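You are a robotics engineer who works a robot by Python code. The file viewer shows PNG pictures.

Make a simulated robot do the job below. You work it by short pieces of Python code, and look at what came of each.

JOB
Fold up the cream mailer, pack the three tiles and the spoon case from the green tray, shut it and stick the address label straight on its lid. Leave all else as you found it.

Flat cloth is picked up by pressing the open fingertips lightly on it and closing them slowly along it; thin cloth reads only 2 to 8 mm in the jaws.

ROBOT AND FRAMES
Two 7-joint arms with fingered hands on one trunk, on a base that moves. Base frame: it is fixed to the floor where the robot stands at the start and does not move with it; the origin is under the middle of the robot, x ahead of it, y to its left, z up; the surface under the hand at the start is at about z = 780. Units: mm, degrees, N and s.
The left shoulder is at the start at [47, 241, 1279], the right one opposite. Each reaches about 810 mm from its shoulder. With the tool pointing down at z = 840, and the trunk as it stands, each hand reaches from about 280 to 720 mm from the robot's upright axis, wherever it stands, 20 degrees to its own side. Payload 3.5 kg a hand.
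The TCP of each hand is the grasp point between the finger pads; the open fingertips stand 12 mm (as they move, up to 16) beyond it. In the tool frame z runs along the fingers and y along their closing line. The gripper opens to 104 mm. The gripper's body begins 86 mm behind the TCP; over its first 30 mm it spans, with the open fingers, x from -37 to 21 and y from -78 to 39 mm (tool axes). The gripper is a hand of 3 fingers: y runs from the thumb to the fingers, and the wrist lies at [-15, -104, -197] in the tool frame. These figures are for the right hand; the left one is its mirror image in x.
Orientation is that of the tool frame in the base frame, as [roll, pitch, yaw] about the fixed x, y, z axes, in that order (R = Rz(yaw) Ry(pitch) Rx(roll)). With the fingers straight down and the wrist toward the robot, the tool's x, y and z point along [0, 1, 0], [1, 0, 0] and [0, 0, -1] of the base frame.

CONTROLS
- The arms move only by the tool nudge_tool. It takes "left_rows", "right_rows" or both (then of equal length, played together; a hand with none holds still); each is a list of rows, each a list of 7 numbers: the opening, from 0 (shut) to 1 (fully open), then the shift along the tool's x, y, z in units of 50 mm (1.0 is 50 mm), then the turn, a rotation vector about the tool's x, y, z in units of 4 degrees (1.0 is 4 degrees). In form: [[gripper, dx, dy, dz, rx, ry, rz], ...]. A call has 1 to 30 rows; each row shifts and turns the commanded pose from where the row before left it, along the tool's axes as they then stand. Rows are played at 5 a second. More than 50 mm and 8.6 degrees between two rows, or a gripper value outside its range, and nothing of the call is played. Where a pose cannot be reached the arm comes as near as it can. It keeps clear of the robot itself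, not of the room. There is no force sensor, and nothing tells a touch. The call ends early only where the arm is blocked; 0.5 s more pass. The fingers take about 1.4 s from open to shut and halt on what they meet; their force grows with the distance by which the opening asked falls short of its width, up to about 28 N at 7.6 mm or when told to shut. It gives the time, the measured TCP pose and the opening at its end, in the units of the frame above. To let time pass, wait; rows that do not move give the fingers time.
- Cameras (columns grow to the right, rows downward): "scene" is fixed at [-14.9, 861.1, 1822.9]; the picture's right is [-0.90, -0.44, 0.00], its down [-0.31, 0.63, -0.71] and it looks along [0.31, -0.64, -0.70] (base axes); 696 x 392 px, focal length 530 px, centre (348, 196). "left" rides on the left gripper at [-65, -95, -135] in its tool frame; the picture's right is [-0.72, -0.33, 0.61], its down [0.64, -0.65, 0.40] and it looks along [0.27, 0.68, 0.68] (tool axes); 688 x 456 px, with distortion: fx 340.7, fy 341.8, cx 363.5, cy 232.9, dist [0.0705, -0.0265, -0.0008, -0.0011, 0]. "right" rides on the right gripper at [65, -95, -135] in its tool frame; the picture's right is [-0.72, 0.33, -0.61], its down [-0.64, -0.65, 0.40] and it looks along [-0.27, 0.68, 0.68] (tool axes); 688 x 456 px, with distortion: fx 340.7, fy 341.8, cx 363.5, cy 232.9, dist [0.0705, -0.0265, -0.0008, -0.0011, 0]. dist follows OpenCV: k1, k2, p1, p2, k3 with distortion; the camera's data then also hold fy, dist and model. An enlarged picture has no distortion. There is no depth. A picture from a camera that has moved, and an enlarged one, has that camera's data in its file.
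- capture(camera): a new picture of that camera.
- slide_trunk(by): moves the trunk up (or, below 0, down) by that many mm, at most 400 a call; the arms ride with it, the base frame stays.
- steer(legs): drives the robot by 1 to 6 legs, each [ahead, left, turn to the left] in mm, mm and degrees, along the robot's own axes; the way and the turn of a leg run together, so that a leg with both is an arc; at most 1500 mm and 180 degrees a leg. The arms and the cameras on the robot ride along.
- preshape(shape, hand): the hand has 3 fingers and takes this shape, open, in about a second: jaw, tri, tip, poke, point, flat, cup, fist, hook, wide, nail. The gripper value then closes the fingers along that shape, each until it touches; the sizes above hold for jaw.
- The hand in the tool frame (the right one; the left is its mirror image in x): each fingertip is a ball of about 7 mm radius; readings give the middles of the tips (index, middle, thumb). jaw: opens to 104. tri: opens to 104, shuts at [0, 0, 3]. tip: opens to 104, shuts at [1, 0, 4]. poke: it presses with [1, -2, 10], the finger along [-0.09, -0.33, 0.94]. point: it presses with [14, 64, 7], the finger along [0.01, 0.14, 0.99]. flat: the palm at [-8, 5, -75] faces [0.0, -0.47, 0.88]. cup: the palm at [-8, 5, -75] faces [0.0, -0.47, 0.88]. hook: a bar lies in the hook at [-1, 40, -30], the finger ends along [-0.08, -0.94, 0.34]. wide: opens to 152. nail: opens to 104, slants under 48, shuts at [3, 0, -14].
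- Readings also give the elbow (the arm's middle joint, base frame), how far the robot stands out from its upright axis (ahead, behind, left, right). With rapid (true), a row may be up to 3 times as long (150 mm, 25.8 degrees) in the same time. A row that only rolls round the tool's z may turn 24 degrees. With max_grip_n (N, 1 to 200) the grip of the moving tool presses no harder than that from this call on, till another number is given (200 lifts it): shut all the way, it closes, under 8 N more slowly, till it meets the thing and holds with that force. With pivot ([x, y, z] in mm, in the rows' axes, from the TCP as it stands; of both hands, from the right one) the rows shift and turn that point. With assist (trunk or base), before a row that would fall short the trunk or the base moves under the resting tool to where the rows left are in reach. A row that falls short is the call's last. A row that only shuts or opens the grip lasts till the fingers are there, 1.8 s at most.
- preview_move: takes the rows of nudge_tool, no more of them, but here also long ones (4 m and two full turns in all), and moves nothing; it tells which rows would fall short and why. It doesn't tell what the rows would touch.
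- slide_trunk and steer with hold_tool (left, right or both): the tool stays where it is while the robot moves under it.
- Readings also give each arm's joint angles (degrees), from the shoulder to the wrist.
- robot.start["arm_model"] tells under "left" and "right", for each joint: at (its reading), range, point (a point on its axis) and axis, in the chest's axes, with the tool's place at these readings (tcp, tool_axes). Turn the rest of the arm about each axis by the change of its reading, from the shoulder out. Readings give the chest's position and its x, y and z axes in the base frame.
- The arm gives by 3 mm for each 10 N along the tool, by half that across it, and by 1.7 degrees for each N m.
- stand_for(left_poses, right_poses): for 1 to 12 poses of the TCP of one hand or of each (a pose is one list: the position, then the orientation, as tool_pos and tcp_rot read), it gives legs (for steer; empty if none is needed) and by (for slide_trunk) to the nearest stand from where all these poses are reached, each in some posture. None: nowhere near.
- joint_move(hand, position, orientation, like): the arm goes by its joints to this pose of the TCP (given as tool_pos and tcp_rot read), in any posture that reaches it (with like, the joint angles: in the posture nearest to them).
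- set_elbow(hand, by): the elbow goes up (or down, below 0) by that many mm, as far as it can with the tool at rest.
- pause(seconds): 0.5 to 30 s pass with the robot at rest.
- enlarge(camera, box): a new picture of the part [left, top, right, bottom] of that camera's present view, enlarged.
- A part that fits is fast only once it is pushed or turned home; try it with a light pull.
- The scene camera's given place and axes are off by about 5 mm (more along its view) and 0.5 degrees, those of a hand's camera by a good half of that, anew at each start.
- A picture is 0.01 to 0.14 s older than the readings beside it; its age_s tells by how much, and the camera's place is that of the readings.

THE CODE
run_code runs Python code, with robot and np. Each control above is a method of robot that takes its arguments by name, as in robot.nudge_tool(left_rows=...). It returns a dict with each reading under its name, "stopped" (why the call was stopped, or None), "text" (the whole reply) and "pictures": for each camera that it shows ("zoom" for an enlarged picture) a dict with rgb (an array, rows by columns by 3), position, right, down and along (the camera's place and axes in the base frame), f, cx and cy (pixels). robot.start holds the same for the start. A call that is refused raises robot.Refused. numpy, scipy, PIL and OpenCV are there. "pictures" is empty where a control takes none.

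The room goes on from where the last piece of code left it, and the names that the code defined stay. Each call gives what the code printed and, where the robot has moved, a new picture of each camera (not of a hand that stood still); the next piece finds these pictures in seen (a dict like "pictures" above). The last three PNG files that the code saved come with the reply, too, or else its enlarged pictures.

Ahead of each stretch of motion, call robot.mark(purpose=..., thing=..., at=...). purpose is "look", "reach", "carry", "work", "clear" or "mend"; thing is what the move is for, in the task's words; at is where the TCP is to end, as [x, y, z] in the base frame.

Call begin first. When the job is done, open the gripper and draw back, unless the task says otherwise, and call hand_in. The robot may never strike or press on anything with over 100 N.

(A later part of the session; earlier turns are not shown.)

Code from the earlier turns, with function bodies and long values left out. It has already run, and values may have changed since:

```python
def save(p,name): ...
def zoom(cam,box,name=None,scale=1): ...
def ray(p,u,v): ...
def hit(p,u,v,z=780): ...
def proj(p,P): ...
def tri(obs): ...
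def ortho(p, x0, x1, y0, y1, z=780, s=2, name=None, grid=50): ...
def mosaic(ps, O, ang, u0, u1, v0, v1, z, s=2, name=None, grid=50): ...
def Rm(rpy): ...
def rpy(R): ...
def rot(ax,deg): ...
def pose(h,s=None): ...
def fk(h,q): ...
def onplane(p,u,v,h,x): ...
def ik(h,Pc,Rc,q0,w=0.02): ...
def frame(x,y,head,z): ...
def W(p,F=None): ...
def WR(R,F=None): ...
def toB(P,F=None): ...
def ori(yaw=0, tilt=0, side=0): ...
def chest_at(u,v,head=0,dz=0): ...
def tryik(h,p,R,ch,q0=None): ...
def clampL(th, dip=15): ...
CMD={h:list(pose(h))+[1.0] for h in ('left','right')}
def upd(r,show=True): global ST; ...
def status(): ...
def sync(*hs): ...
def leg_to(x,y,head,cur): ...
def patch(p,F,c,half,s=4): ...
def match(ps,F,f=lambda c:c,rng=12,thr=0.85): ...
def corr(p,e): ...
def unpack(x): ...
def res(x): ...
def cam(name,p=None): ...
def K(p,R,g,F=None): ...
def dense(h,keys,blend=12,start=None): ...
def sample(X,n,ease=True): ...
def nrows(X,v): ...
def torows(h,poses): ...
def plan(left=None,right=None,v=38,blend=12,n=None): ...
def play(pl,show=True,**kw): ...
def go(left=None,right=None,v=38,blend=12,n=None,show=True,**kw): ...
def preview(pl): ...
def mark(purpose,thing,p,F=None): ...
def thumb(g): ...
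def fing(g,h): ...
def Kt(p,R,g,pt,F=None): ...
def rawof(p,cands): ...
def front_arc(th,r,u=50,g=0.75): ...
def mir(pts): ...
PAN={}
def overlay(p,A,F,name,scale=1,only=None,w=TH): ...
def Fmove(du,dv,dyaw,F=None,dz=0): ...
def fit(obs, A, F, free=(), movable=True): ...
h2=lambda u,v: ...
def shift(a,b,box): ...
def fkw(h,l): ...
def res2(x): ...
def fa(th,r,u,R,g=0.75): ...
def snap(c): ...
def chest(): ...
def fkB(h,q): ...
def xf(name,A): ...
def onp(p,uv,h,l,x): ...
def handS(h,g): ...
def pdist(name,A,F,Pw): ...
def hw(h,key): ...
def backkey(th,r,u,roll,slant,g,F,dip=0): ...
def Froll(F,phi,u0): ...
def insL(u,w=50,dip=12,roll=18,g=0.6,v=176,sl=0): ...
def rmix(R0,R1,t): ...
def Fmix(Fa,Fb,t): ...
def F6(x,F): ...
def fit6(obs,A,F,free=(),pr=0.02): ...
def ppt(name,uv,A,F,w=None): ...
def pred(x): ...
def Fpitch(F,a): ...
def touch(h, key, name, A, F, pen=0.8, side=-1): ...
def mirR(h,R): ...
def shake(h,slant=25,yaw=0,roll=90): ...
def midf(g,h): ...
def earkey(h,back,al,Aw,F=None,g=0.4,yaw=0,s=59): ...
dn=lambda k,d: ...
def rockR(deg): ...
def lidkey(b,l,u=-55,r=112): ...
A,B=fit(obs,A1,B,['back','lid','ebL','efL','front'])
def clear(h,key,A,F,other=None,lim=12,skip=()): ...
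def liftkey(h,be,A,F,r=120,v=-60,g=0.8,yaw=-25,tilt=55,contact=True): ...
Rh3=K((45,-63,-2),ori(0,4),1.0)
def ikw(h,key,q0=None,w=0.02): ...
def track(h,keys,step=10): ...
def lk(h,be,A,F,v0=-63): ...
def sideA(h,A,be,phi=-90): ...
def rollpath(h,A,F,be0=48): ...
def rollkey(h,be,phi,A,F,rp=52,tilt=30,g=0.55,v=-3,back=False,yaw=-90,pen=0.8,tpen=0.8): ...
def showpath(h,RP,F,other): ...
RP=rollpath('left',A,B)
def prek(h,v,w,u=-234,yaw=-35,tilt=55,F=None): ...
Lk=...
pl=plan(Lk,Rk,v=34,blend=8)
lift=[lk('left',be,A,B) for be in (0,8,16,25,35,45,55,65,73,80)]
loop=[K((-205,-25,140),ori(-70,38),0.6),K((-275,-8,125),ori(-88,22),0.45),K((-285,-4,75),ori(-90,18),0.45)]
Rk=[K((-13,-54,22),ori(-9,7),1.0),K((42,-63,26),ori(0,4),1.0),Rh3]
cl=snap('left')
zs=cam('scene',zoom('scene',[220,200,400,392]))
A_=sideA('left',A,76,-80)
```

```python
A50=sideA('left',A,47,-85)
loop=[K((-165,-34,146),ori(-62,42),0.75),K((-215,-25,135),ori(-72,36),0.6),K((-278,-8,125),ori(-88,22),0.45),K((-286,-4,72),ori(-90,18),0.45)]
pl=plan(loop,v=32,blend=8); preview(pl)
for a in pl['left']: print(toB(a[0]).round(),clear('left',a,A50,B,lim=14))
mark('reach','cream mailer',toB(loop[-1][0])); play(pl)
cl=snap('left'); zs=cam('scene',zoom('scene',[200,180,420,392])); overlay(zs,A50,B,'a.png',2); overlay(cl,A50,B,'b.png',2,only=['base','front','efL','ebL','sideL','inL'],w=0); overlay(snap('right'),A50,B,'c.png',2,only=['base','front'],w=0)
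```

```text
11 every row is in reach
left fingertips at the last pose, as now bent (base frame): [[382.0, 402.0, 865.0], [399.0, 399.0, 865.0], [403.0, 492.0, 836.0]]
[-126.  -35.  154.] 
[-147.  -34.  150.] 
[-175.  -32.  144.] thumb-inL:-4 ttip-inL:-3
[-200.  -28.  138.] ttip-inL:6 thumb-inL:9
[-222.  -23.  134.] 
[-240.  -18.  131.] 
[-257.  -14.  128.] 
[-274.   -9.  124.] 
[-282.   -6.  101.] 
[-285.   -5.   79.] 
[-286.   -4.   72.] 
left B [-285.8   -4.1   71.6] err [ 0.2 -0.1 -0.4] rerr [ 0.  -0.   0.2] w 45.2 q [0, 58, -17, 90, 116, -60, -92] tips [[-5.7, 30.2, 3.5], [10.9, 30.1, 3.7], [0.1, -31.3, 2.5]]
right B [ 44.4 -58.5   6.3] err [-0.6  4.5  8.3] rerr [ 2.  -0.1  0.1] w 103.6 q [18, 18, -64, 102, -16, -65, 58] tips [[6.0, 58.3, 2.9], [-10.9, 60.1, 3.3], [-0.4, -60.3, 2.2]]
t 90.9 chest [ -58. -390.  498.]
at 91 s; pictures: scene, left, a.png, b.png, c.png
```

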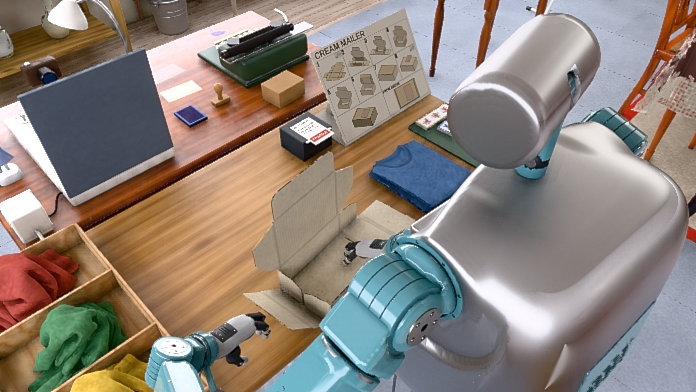

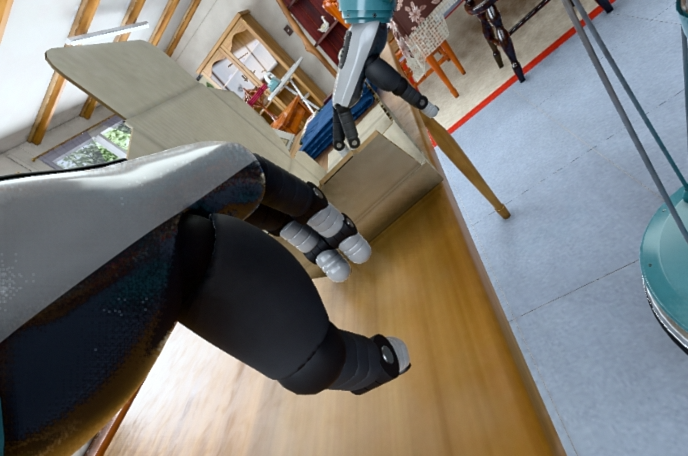

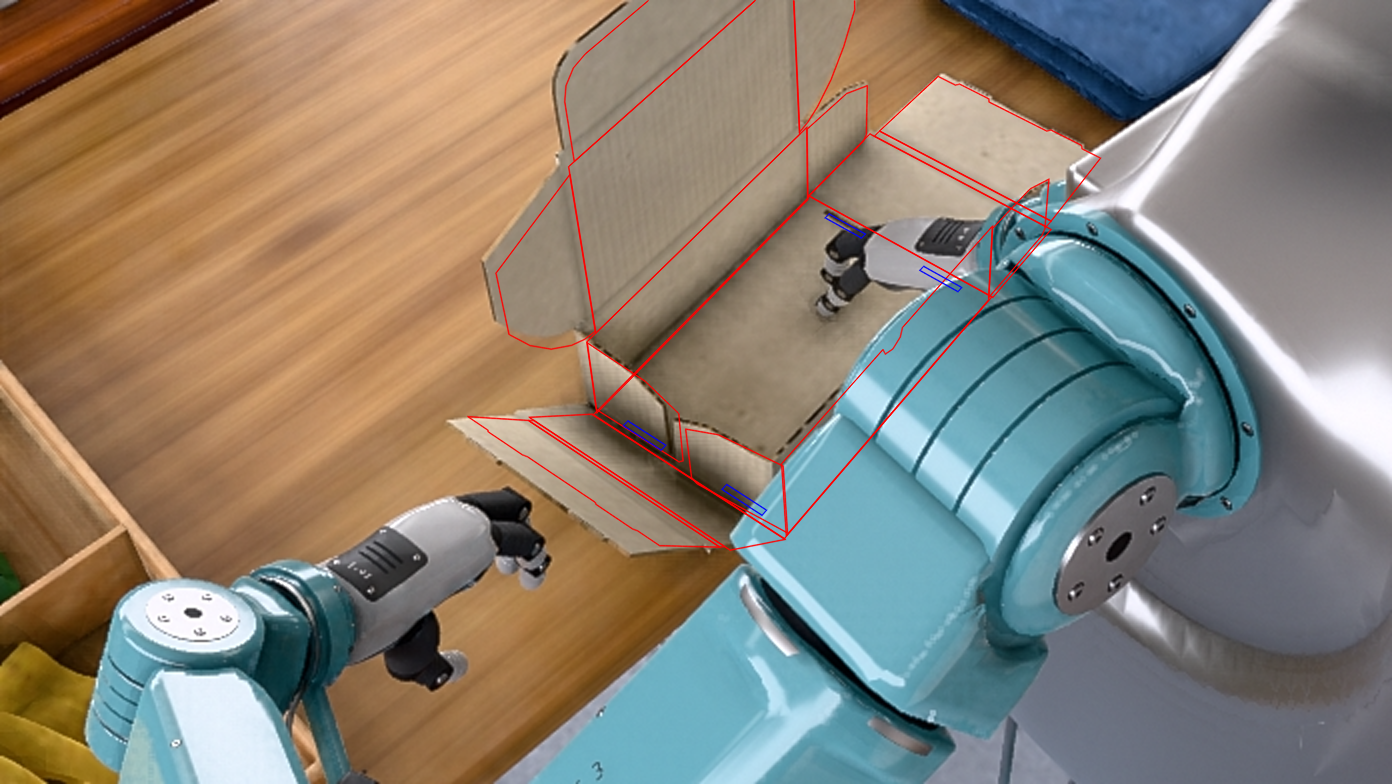

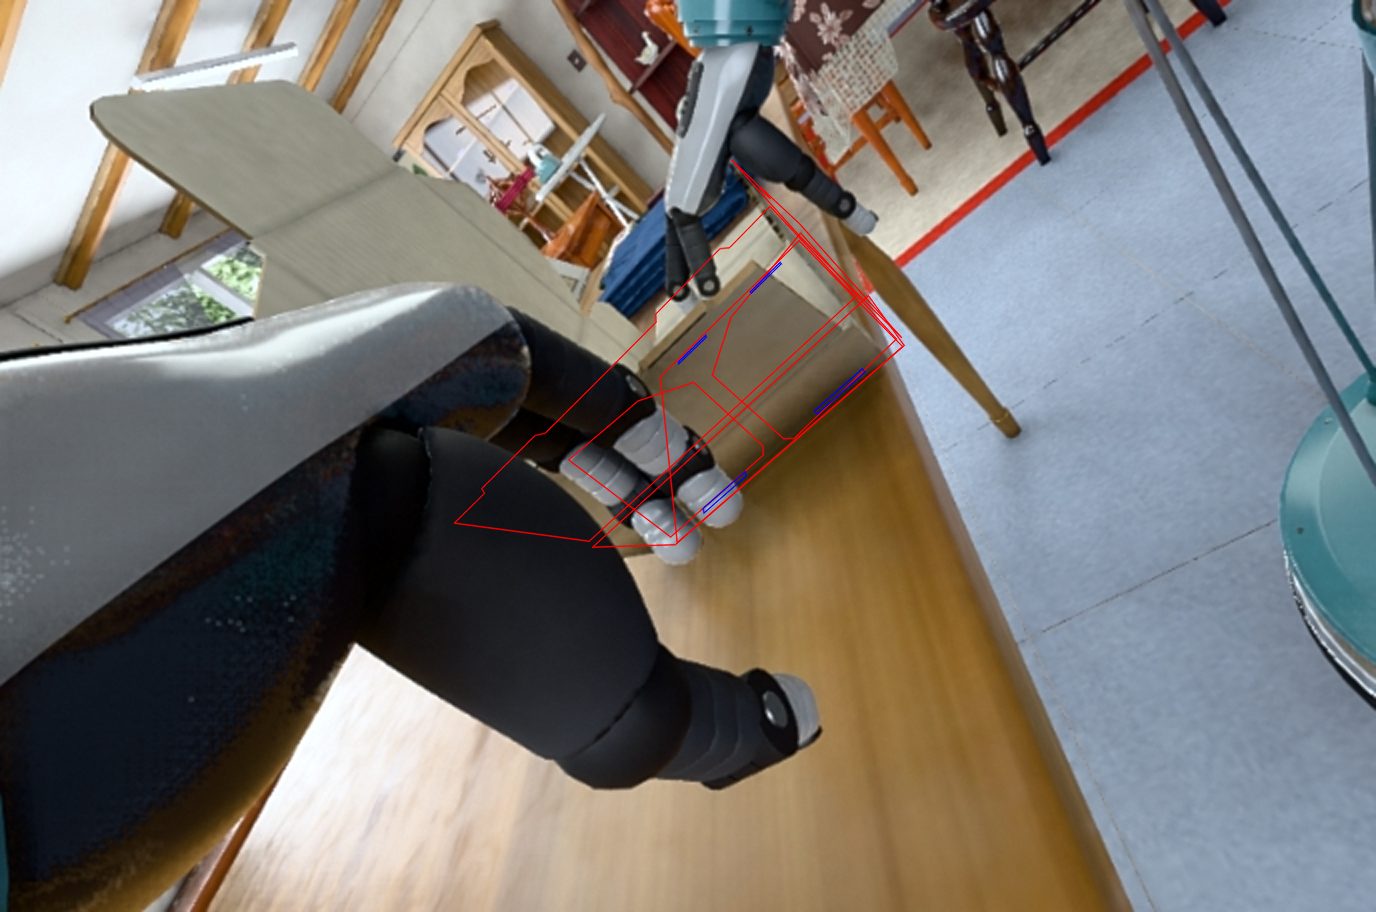

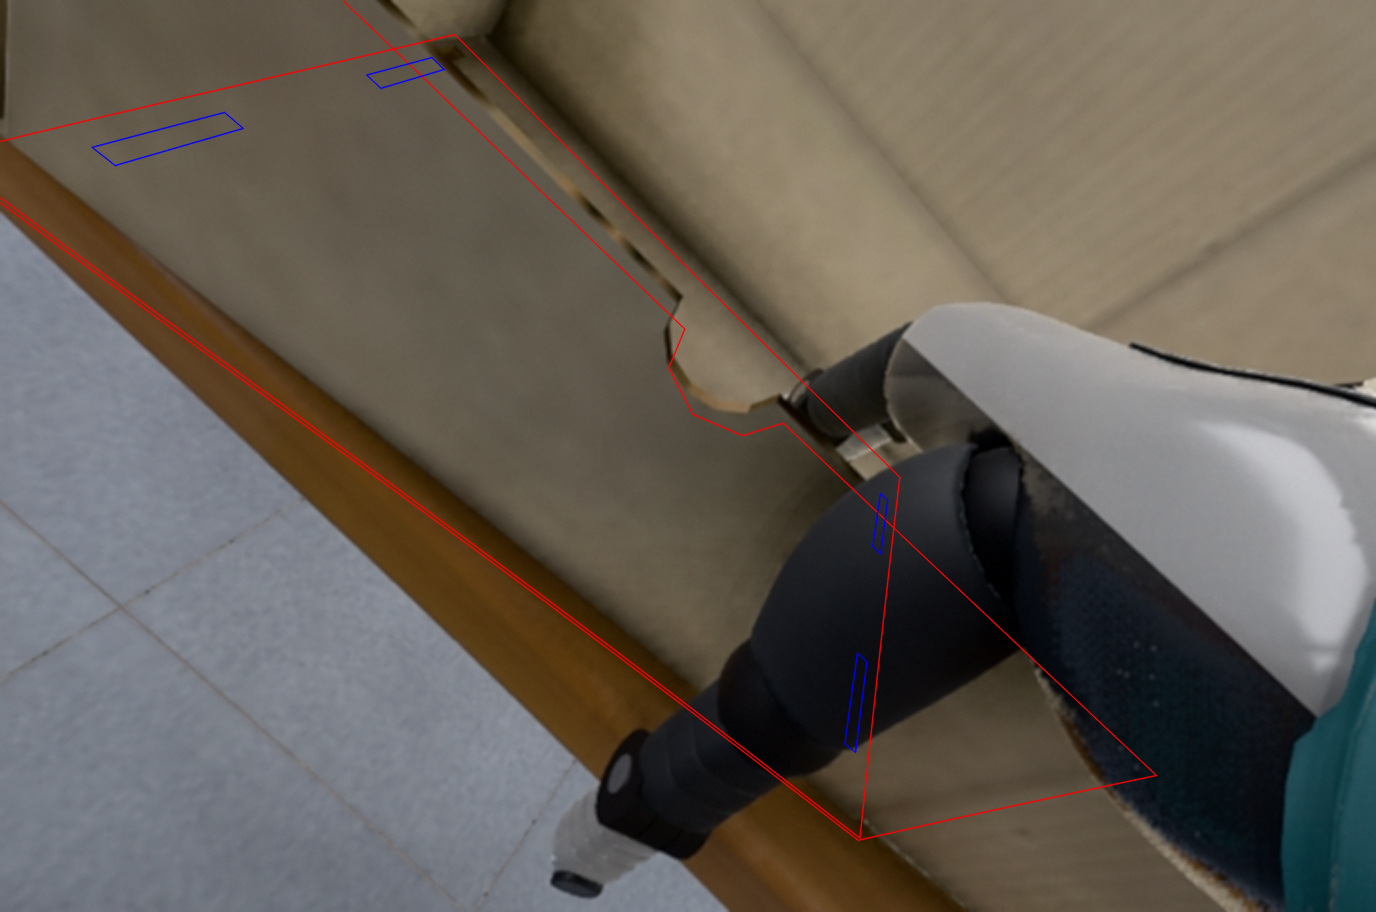

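```python
import inspect
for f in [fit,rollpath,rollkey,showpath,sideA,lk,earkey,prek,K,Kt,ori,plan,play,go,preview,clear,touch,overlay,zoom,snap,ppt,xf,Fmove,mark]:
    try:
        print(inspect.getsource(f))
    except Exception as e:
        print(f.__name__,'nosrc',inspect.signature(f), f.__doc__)
print(A); print(B); print(PAN)
status()
```

```text
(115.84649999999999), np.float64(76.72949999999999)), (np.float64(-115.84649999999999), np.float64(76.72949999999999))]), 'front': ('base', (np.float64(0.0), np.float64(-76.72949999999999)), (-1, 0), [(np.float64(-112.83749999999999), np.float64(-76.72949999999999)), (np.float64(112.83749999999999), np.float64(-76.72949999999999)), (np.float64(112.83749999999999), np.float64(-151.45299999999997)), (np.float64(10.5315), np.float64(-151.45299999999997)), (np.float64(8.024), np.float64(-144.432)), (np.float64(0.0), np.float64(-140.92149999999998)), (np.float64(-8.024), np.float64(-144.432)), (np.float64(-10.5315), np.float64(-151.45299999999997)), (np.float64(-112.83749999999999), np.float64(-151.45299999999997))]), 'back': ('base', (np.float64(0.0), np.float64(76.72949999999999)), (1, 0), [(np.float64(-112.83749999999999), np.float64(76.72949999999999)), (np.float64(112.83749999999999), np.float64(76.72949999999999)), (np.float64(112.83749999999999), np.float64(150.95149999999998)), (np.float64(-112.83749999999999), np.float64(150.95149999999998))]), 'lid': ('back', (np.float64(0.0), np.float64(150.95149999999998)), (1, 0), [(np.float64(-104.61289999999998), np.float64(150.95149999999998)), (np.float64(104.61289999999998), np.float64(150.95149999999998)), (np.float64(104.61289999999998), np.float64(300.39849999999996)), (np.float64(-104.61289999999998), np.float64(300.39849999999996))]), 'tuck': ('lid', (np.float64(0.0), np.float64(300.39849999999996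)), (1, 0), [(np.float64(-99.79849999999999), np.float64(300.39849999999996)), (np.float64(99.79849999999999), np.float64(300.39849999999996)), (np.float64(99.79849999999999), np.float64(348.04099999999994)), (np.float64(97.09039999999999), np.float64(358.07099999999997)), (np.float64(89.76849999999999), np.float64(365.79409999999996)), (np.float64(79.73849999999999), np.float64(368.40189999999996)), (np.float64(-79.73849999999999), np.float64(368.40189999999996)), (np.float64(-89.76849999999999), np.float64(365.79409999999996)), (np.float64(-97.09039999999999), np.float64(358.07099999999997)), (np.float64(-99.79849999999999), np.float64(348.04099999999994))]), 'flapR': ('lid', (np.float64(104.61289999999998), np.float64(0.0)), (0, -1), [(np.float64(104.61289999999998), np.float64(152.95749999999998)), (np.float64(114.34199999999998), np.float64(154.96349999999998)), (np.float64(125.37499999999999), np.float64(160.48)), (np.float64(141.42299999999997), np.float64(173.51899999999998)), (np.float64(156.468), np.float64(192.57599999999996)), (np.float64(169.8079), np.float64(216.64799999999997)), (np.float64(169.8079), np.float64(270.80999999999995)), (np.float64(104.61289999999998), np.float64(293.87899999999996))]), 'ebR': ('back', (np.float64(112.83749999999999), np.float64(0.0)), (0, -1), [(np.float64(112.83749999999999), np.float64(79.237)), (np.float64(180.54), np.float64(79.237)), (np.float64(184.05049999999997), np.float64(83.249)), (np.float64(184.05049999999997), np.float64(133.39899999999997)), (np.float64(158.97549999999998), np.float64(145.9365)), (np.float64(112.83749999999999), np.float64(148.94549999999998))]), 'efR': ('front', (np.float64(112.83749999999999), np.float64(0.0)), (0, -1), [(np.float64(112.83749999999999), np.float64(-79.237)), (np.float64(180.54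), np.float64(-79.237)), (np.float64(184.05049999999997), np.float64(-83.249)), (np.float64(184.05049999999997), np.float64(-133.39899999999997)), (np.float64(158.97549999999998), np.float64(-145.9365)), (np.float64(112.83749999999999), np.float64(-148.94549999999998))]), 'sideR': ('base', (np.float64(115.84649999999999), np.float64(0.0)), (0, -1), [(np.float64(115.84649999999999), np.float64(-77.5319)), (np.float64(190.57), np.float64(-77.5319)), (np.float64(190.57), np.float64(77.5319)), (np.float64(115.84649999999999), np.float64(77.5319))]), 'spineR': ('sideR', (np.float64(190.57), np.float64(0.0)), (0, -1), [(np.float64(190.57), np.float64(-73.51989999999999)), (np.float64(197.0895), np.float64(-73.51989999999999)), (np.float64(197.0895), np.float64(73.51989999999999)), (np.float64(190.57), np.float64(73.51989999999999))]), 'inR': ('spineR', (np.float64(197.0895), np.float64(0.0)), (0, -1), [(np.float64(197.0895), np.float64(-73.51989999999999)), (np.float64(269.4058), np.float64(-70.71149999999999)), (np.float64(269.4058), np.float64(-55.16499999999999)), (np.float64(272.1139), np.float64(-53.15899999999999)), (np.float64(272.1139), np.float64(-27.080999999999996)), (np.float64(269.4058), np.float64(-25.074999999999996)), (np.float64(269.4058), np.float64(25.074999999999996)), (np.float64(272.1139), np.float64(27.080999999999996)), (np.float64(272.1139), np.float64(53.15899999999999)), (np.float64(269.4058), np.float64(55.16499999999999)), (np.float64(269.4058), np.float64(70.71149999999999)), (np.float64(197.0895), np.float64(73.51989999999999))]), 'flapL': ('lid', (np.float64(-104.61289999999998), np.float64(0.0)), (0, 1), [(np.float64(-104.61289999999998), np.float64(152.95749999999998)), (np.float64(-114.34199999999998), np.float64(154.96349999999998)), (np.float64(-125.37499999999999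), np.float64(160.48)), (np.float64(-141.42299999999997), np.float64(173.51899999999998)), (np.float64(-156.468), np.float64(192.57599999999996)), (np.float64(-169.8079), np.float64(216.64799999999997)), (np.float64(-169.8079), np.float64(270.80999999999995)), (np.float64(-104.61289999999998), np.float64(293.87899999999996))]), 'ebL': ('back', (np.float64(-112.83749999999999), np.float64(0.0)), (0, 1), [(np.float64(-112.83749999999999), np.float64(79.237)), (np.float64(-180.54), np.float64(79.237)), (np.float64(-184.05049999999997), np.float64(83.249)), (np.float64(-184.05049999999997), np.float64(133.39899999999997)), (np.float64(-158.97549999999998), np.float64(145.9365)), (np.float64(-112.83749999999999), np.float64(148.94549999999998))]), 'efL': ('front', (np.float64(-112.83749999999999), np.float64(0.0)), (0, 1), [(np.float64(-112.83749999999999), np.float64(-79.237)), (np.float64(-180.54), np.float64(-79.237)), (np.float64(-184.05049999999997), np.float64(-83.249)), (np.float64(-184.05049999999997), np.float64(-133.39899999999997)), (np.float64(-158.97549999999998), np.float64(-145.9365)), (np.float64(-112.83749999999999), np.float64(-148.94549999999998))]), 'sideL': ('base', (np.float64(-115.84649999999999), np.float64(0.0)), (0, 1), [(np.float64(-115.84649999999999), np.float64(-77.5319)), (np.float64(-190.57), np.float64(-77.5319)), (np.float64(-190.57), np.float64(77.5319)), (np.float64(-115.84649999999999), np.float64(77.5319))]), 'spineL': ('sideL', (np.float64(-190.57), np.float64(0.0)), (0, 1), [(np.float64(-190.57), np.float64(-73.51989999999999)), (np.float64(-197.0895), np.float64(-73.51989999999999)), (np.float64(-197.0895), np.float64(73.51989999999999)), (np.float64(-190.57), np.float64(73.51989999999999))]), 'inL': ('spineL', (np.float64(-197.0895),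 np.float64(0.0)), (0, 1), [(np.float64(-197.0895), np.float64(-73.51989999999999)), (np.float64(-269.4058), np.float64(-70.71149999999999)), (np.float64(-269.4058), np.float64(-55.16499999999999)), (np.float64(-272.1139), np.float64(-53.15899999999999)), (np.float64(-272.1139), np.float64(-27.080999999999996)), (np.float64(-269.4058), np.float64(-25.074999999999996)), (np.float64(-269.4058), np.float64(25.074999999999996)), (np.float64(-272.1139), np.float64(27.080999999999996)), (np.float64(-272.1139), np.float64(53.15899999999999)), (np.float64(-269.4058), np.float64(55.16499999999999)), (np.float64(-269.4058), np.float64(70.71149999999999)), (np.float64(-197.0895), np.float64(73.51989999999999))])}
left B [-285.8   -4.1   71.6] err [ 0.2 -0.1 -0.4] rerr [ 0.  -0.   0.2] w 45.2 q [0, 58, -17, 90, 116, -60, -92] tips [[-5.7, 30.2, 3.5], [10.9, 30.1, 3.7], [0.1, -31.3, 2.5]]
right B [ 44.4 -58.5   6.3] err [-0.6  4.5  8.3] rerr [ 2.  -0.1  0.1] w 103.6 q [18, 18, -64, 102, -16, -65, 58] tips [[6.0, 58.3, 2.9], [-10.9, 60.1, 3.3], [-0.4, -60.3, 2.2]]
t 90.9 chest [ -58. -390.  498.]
at 91 s; pictures: none, as the robot has not moved
```

```python
A1=sideA('left',A,40)
overlay(zs,A1,B,'o1.png',2)
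overlay(cl,A1,B,'o2.png',2)
cr=snap('right'); overlay(cr,A1,B,'o3.png',2)
```

```text
at 91 s; pictures: o1.png, o2.png, o3.png
```

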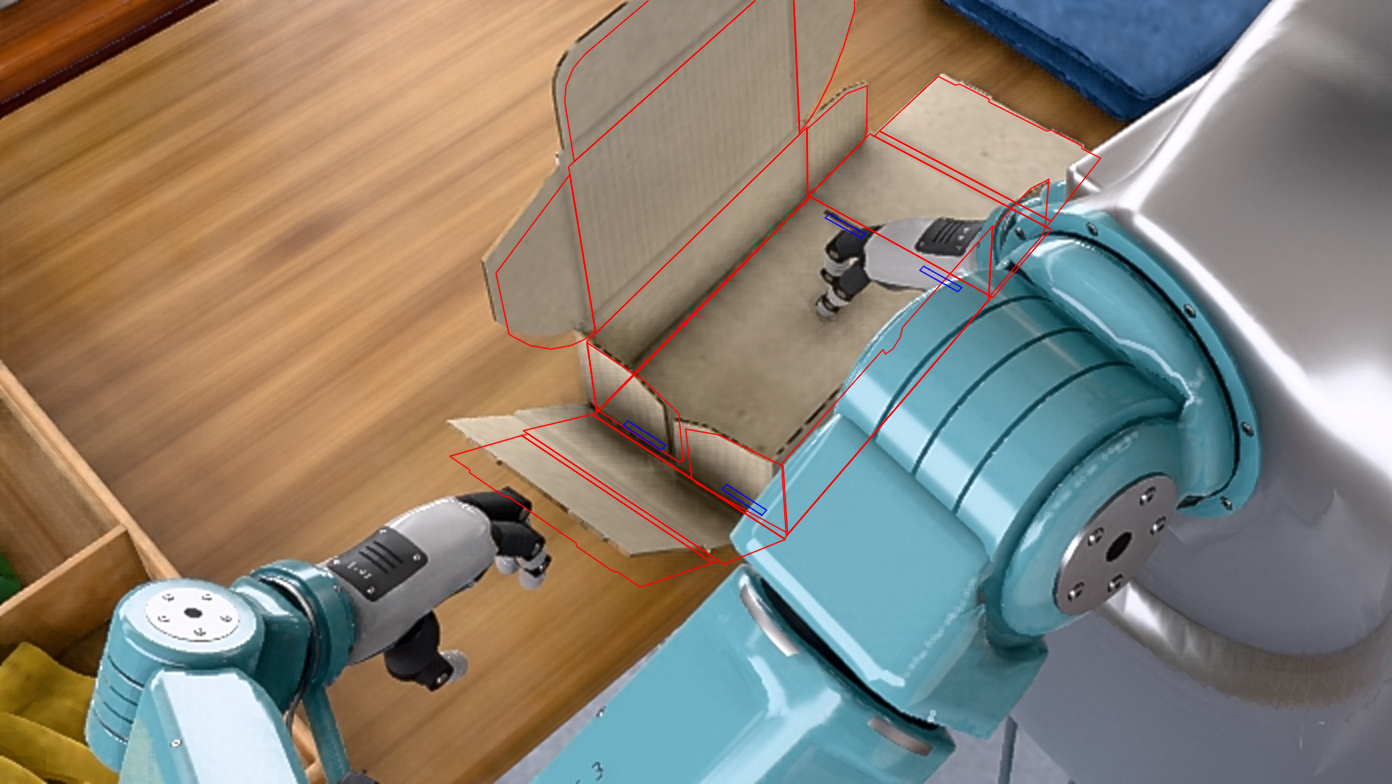

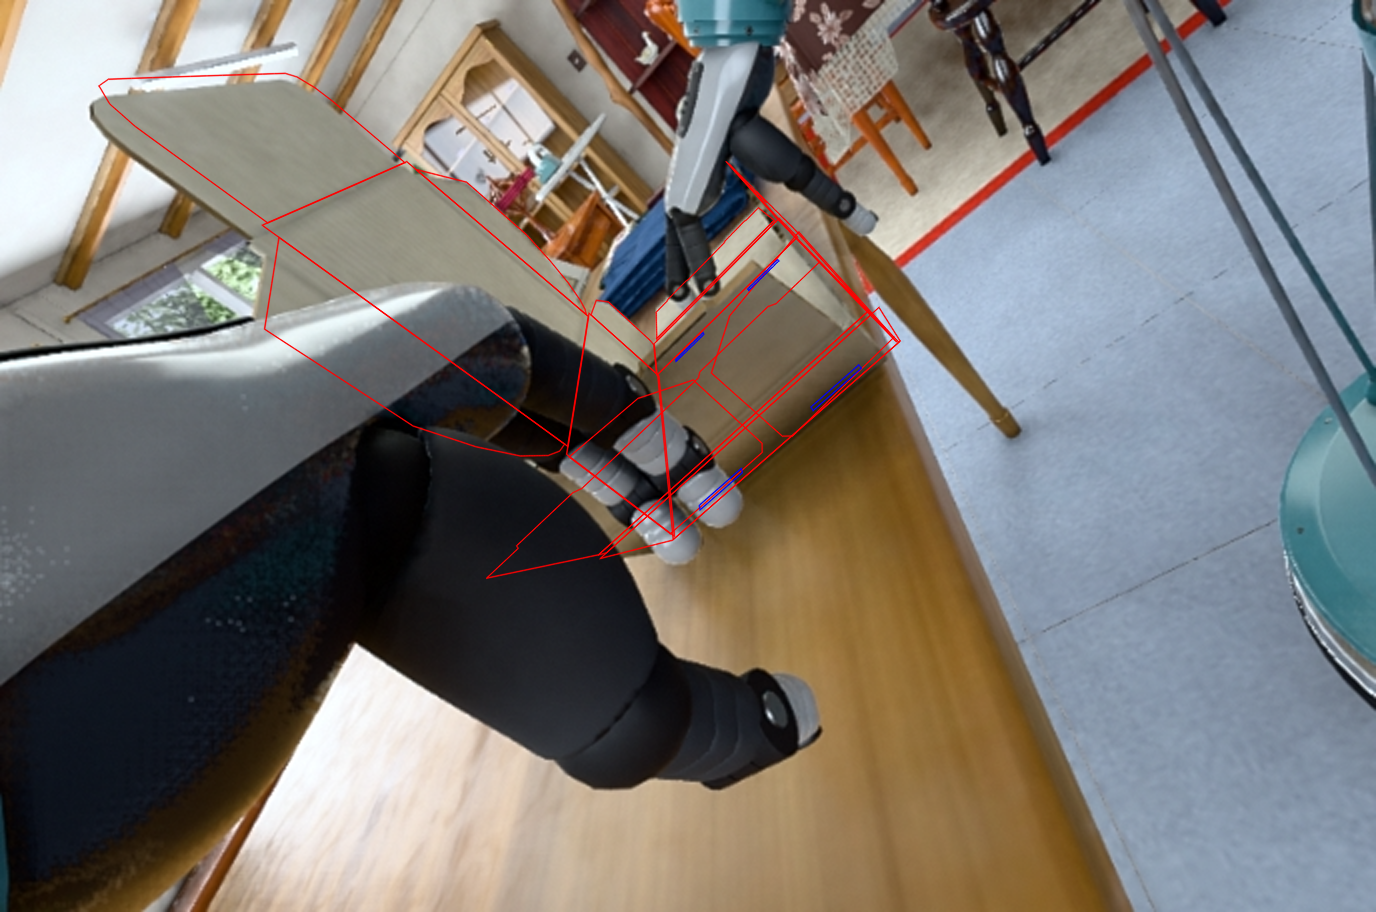

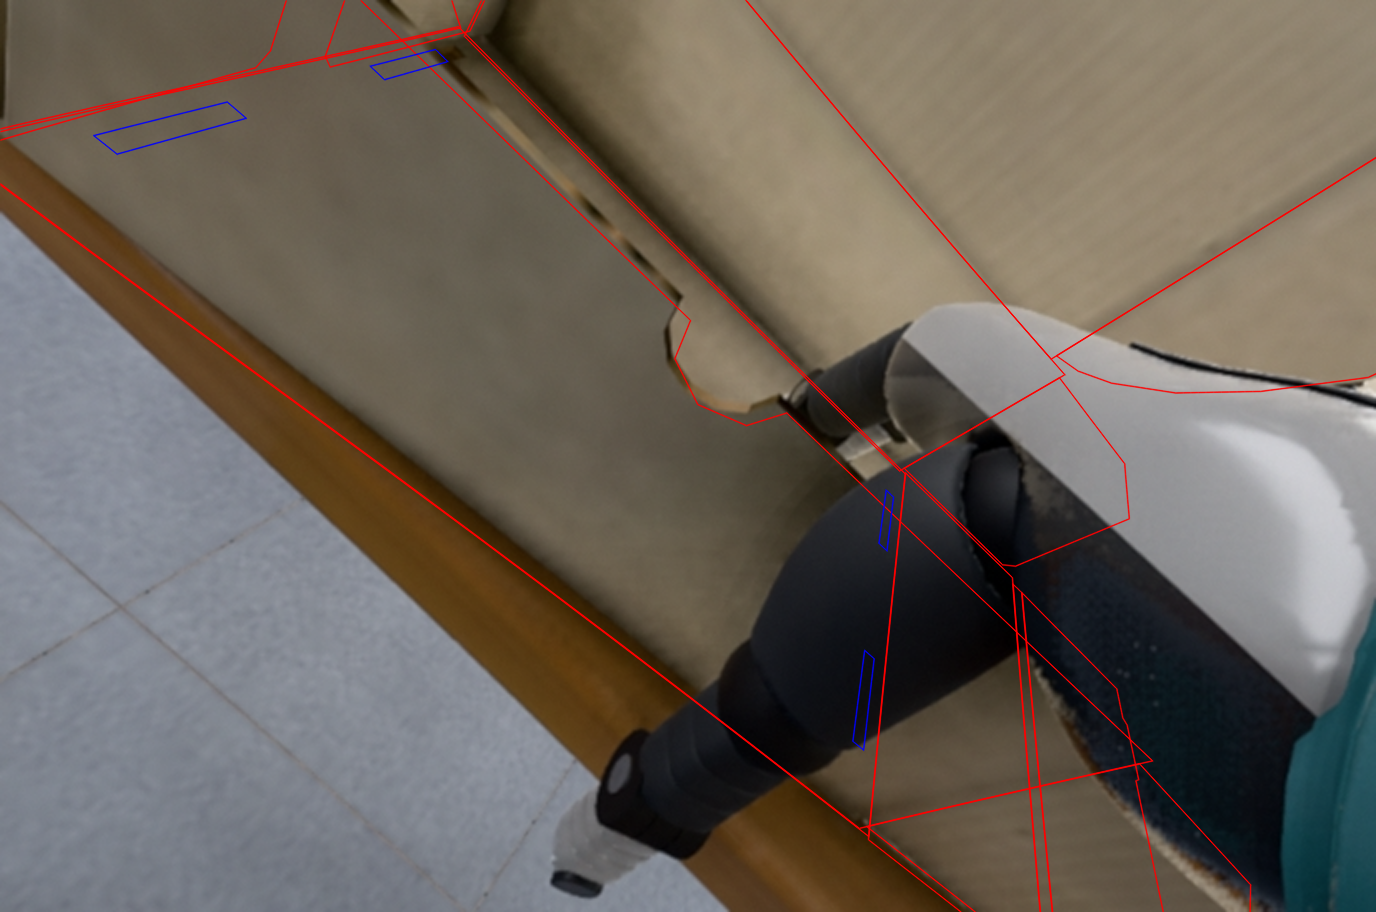

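```python
obs=[(zs,'inL',(-269.4,70.7),h2(446,421)),(zs,'inL',(-269.4,-70.7),h2(632,556)),(zs,'sideL',(-190.6,77.5),h2(513,410)),
(zs,'inR',(269.4,70.7),h2(944,74)),(zs,'base',(108.3,55.8),h2(826,212)),(zs,'flapL',(-169.8,270.8),h2(484,262)),(zs,'flapL',(-169.8,216.6),h2(494,320)),
(cl,'inL',(-269.4,-70.7),h2(755,263),1.5),(cr,'front',(-10.5,-151.45),h2(683,296),0),(cr,'front',(10.5,-151.45),h2(780,396),0)]
A1,B1=fit(obs,dict(A,sideL=40),B,free=('sideL','inL','lid','front'))
overlay(zs,A1,B1,'o1.png',2);overlay(cl,A1,B1,'o2.png',2);overlay(cr,A1,B1,'o3.png',2)
```

```text
shift [-0.   5.6 -1.8] {'sideL': np.float64(43.8), 'inL': np.float64(3.2), 'lid': np.float64(-2.1), 'front': np.float64(91.6)} res mm [0.7 1.7 1.8 1.8 0.4 1.3 2.1 1.  0.7 0.4]
at 91 s; pictures: o1.png, o2.png, o3.png
```

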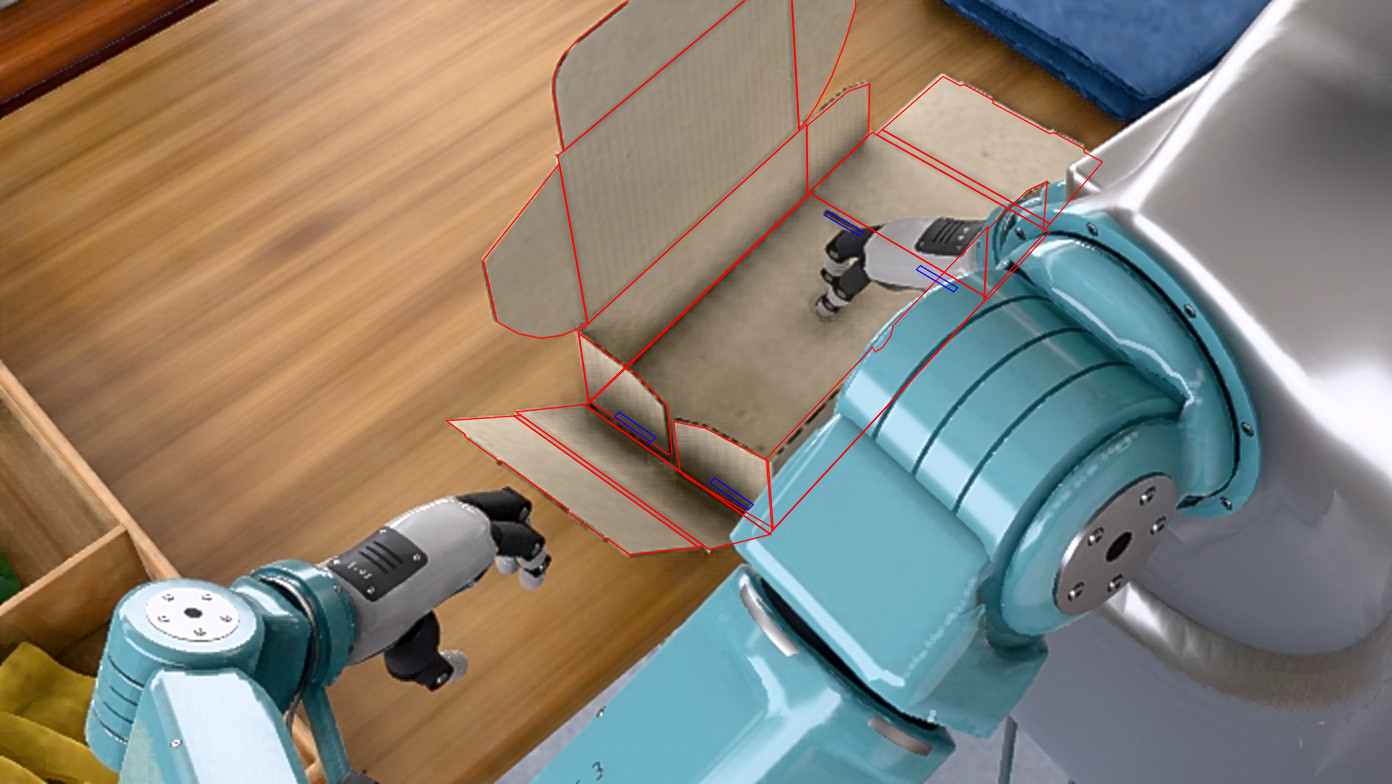

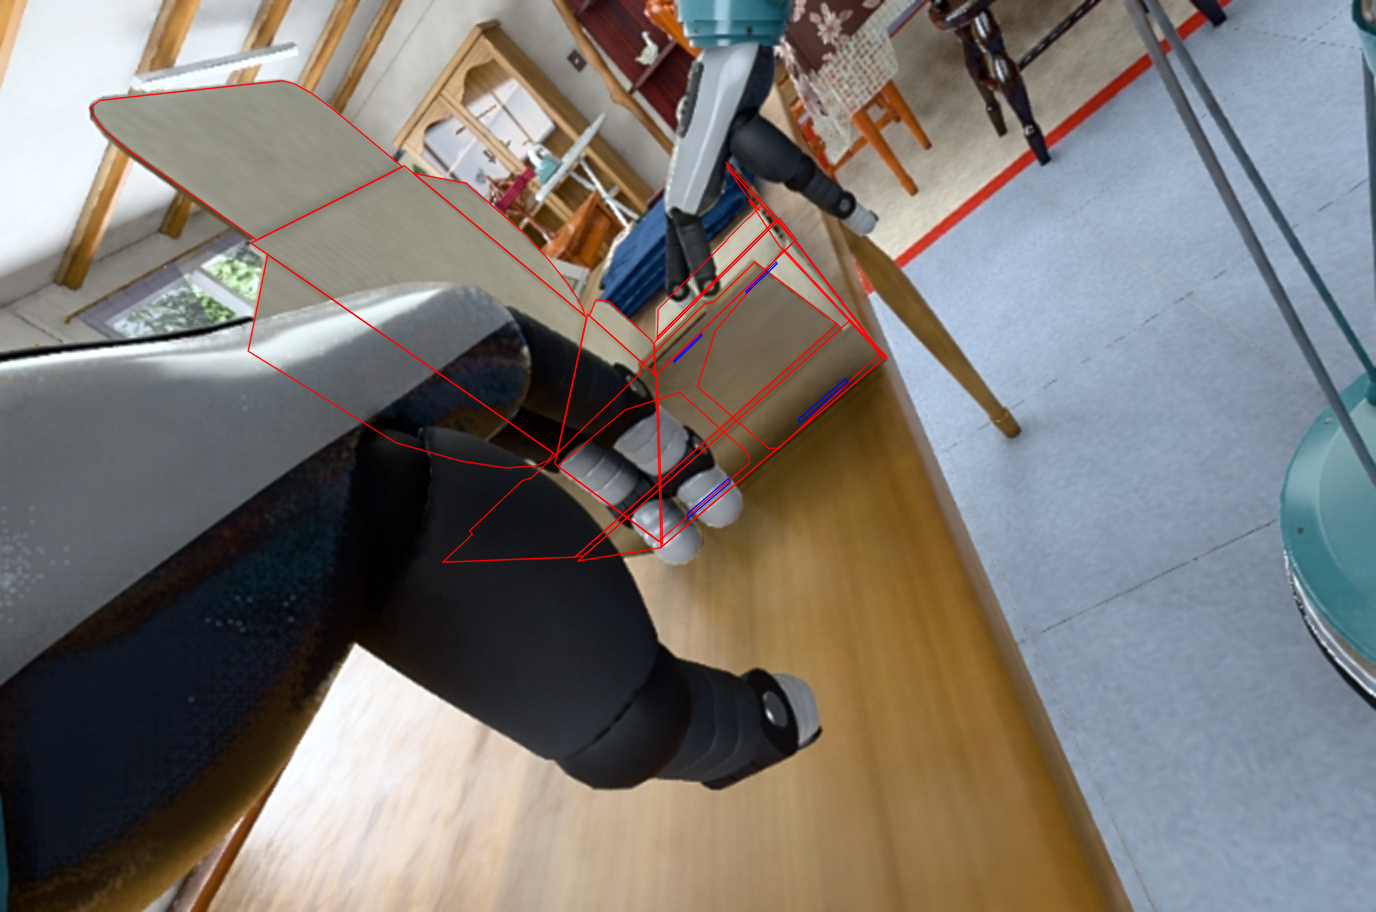

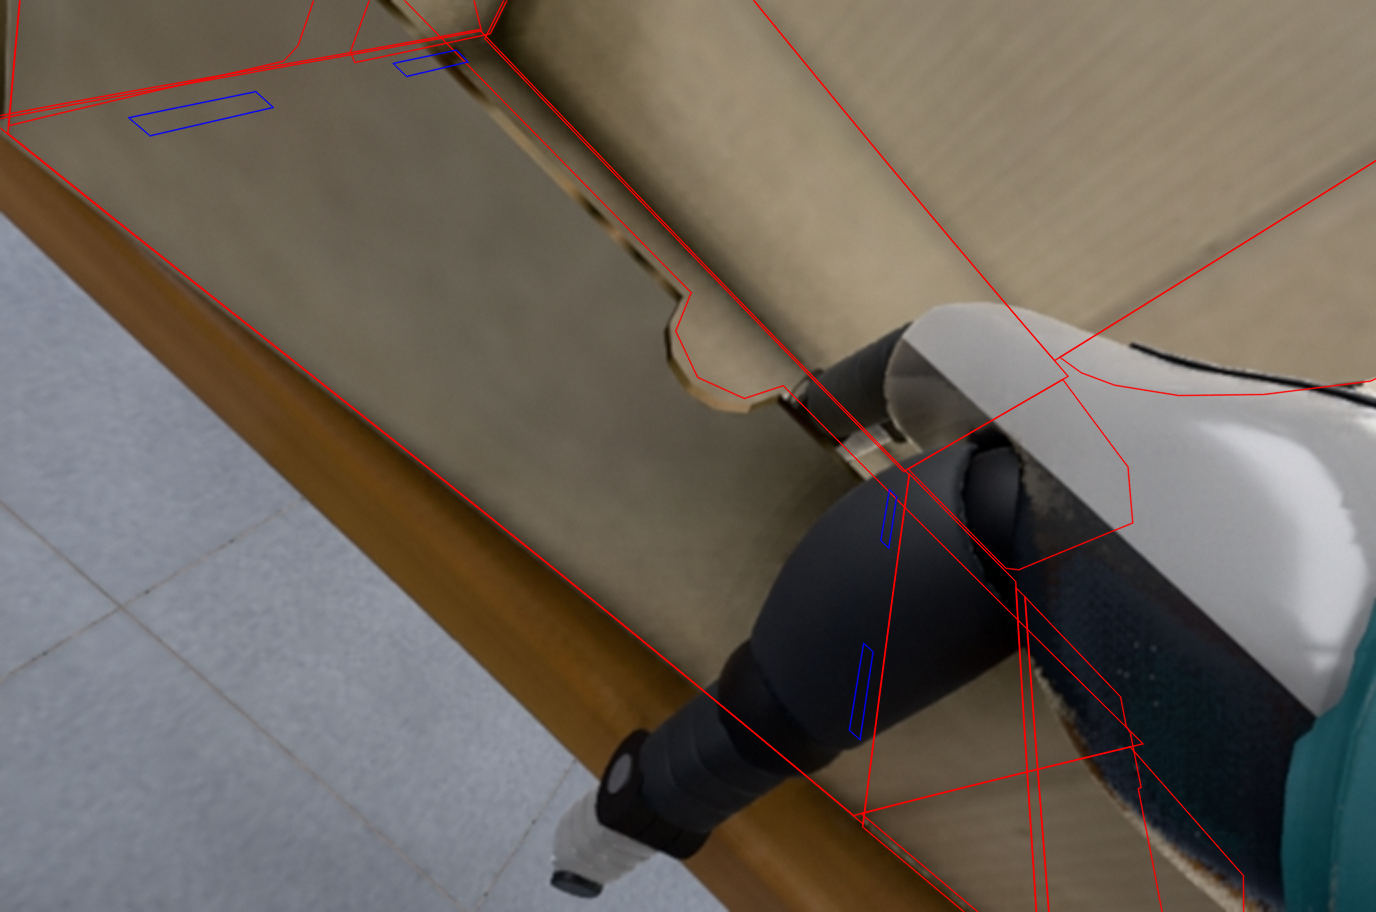

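```python
B=B1; A=dict(A,lid=-2.1,front=91.6)
RP=rollpath('left',A,B,46)
showpath('left',RP,B,tuple(CMD['right']))
kfin=K((-112.5,-3,45),ori(-90,0),0.12,B)
pl=plan(left=[k for k,_ in RP]+[kfin],v=22,blend=5)
preview(pl)
for q,e,a in track('left',[k for k,_ in RP]+[kfin],25): print(np.round(q),round(e,1),round(a,1))
```

```text
46 -86.0 0.45 th [-298.   -6.   49.] f [-239.   -3.   67.] fing-inL:-1 | O ftip-T:-7 fing-T:0 thumb-T:18 ttip-T:20
62 -84.0 0.48 th [-257.   -6.   86.] f [-197.   -3.  111.] fing-inL:-1 | O ftip-T:-7 fing-T:0 thumb-T:18 ttip-T:20
76 -80.0 0.5 th [-214.   -5.  100.] f [-156.   -3.  132.] fing-inL:-1 ftip-inL:8 | O ftip-T:-7 fing-T:0 thumb-T:18 ttip-T:20
88 -72.0 0.52 th [-169.   -6.  101.] f [-111.   -3.  138.] fing-inL:-1 ftip-inL:-1 | O ftip-T:-7 fing-T:0 thumb-T:18 ttip-T:20
90 -55.0 0.55 th [-149.   -6.   94.] f [-89.  -3. 134.] ftip-inL:-1 fing-inL:3 | O ftip-T:-7 fing-T:0 thumb-T:18 ttip-T:20
90 -35.0 0.58 th [-133.   -5.   81.] f [-71.  -3. 123.] ftip-inL:-1 fing-inL:6 ttip-sideL:8 | O ftip-T:-7 fing-T:0 thumb-T:18 ttip-T:20
90 -15.0 0.6 th [-124.   -6.   65.] f [-59.  -3. 106.] ftip-inL:-1 ttip-sideL:-1 ttip-efL:0 thumb-sideL:6 fing-inL:7 thumb-spineL:8 ttip-spineL:8 | O ftip-T:-7 fing-T:0 thumb-T:18 ttip-T:20
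90 0.0 0.63 th [-125.   -5.   52.] f [-55.  -3.  91.] ttip-efL:-2 ftip-inL:-1 ttip-sideL:-1 thumb-efL:4 thumb-sideL:6 fing-inL:7 ttip-ebL:8 | O ftip-T:-7 fing-T:0 thumb-T:18 ttip-T:20
90 15.0 0.58 th [-125.   -6.   45.] f [-56.  -3.  76.] ttip-efL:-2 ftip-inL:-1 ttip-sideL:-1 thumb-efL:4 thumb-sideL:5 fing-inL:7 ttip-ebL:8 | O ftip-T:-7 fing-T:0 thumb-T:18 ttip-T:20
90 30.0 0.5 th [-125.   -6.   42.] f [-62.  -3.  63.] ttip-efL:-2 ftip-inL:-1 ttip-sideL:-1 thumb-efL:3 thumb-sideL:5 fing-inL:7 ttip-ebL:8 | O ftip-T:-7 fing-T:0 thumb-T:18 ttip-T:20
90 45.0 0.39 th [-125.   -5.   42.] f [-70.  -3.  53.] ttip-efL:-2 ftip-inL:-1 ttip-sideL:-1 thumb-efL:2 thumb-sideL:4 fing-inL:7 ttip-ebL:8 | O ftip-T:-7 fing-T:0 thumb-T:18 ttip-T:20
90 60.0 0.29 th [-125.   -5.   43.] f [-80.  -3.  46.] ttip-efL:-2 ftip-inL:-1 ttip-sideL:-1 thumb-efL:2 thumb-sideL:4 fing-inL:7 ttip-ebL:8 | O ftip-T:-7 fing-T:0 thumb-T:18 ttip-T:20
90 72.0 0.2 th [-124.   -5.   44.] f [-89.  -3.  44.] ttip-efL:-2 ftip-inL:-1 ttip-sideL:-1 thumb-efL:2 thumb-sideL:4 fing-inL:6 ttip-ebL:8 | O ftip-T:-7 fing-T:0 thumb-T:18 ttip-T:20
90 82.0 0.14 th [-124.   -6.   44.] f [-96.  -3.  43.] ttip-efL:-2 ftip-inL:-1 ttip-sideL:-1 thumb-efL:2 thumb-sideL:4 fing-inL:6 ttip-ebL:8 | O ftip-T:-7 fing-T:0 thumb-T:18 ttip-T:20
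21 every row is in reach
left fingertips at the last pose, as now bent (base frame): [[364.0, 247.0, 823.0], [381.0, 243.0, 823.0], [382.0, 305.0, 824.0]]
[  7.  55. -21.  87. 113. -63. -92.] 0.0 0.0
[  7.  54. -20.  89. 114. -63. -90.] 0.0 0.0
[  7.  54. -20.  92. 115. -62. -88.] 0.0 0.0
[  7.  52. -20.  94. 116. -61. -87.] 0.0 0.0
[  8.  50. -20.  95. 117. -60. -87.] 0.0 0.0
[ 10.  47. -22.  95. 116. -59. -86.] 0.0 0.0
[ 11.  44. -23.  95. 115. -58. -85.] 0.0 0.0
[ 12.  41. -25.  93. 113. -56. -85.] 0.0 0.0
[ 14.  38. -28.  91. 110. -55. -85.] 0.0 0.0
[ 16.  37. -32.  90. 104. -53. -82.] 0.0 0.0
[ 18.  38. -35.  91.  98. -52. -77.] 0.0 0.0
[ 20.  39. -37.  92.  92. -51. -70.] 0.0 0.0
[ 22.  39. -40.  94.  85. -52. -63.] 0.0 0.0
[ 24.  39. -42.  96.  78. -54. -56.] 0.0 0.0
[ 26.  39. -44.  97.  72. -57. -50.] 0.0 0.0
[ 27.  39. -45.  97.  69. -60. -47.] 0.0 0.0
at 91 s; pictures: scene
```

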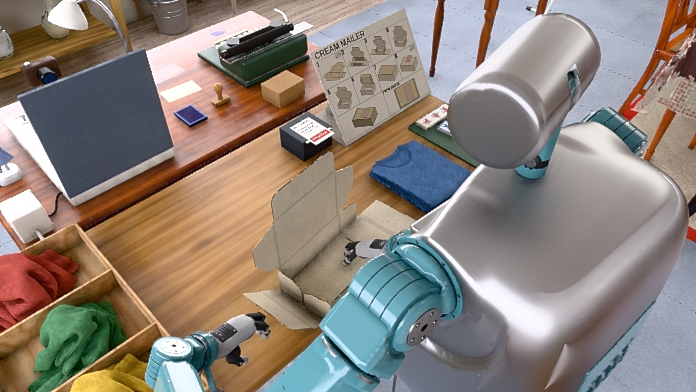

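```python
mark('work','left side wall of the mailer',toB(RP[8][0][0],B),B)
r=go(left=[k for k,_ in RP[:9]],v=22,blend=5)
zs=cam('scene',zoom('scene',[200,180,420,392])); cl=snap('left'); cr=snap('right')
A1=RP[8][1]
overlay(zs,A1,B,'o1.png',2);overlay(cl,A1,B,'o2.png',2);overlay(cr,A1,B,'o3.png',2)
```

```text
left B [-92.7  -3.8  64.8] err [-1.2  1.7  1.5] rerr [0.3 0.1 0.4] w 59.6 q [18, 38, -35, 91, 100, -51, -78] tips [[-5.9, 37.1, 3.8], [10.9, 39.3, 4.6], [0.3, -36.3, 2.9]]
right B [ 46.2 -62.3   6.6] err [-1.   4.8  8.6] rerr [2.4 0.3 0.2] w 103.8 q [18, 18, -64, 102, -16, -64, 58] tips [[6.0, 58.3, 2.9], [-11.1, 58.8, 4.4], [-0.4, -60.3, 2.2]]
t 94.3 chest [ -46. -397.  498.]
at 94 s; pictures: scene, left, o1.png, o2.png, o3.png
```

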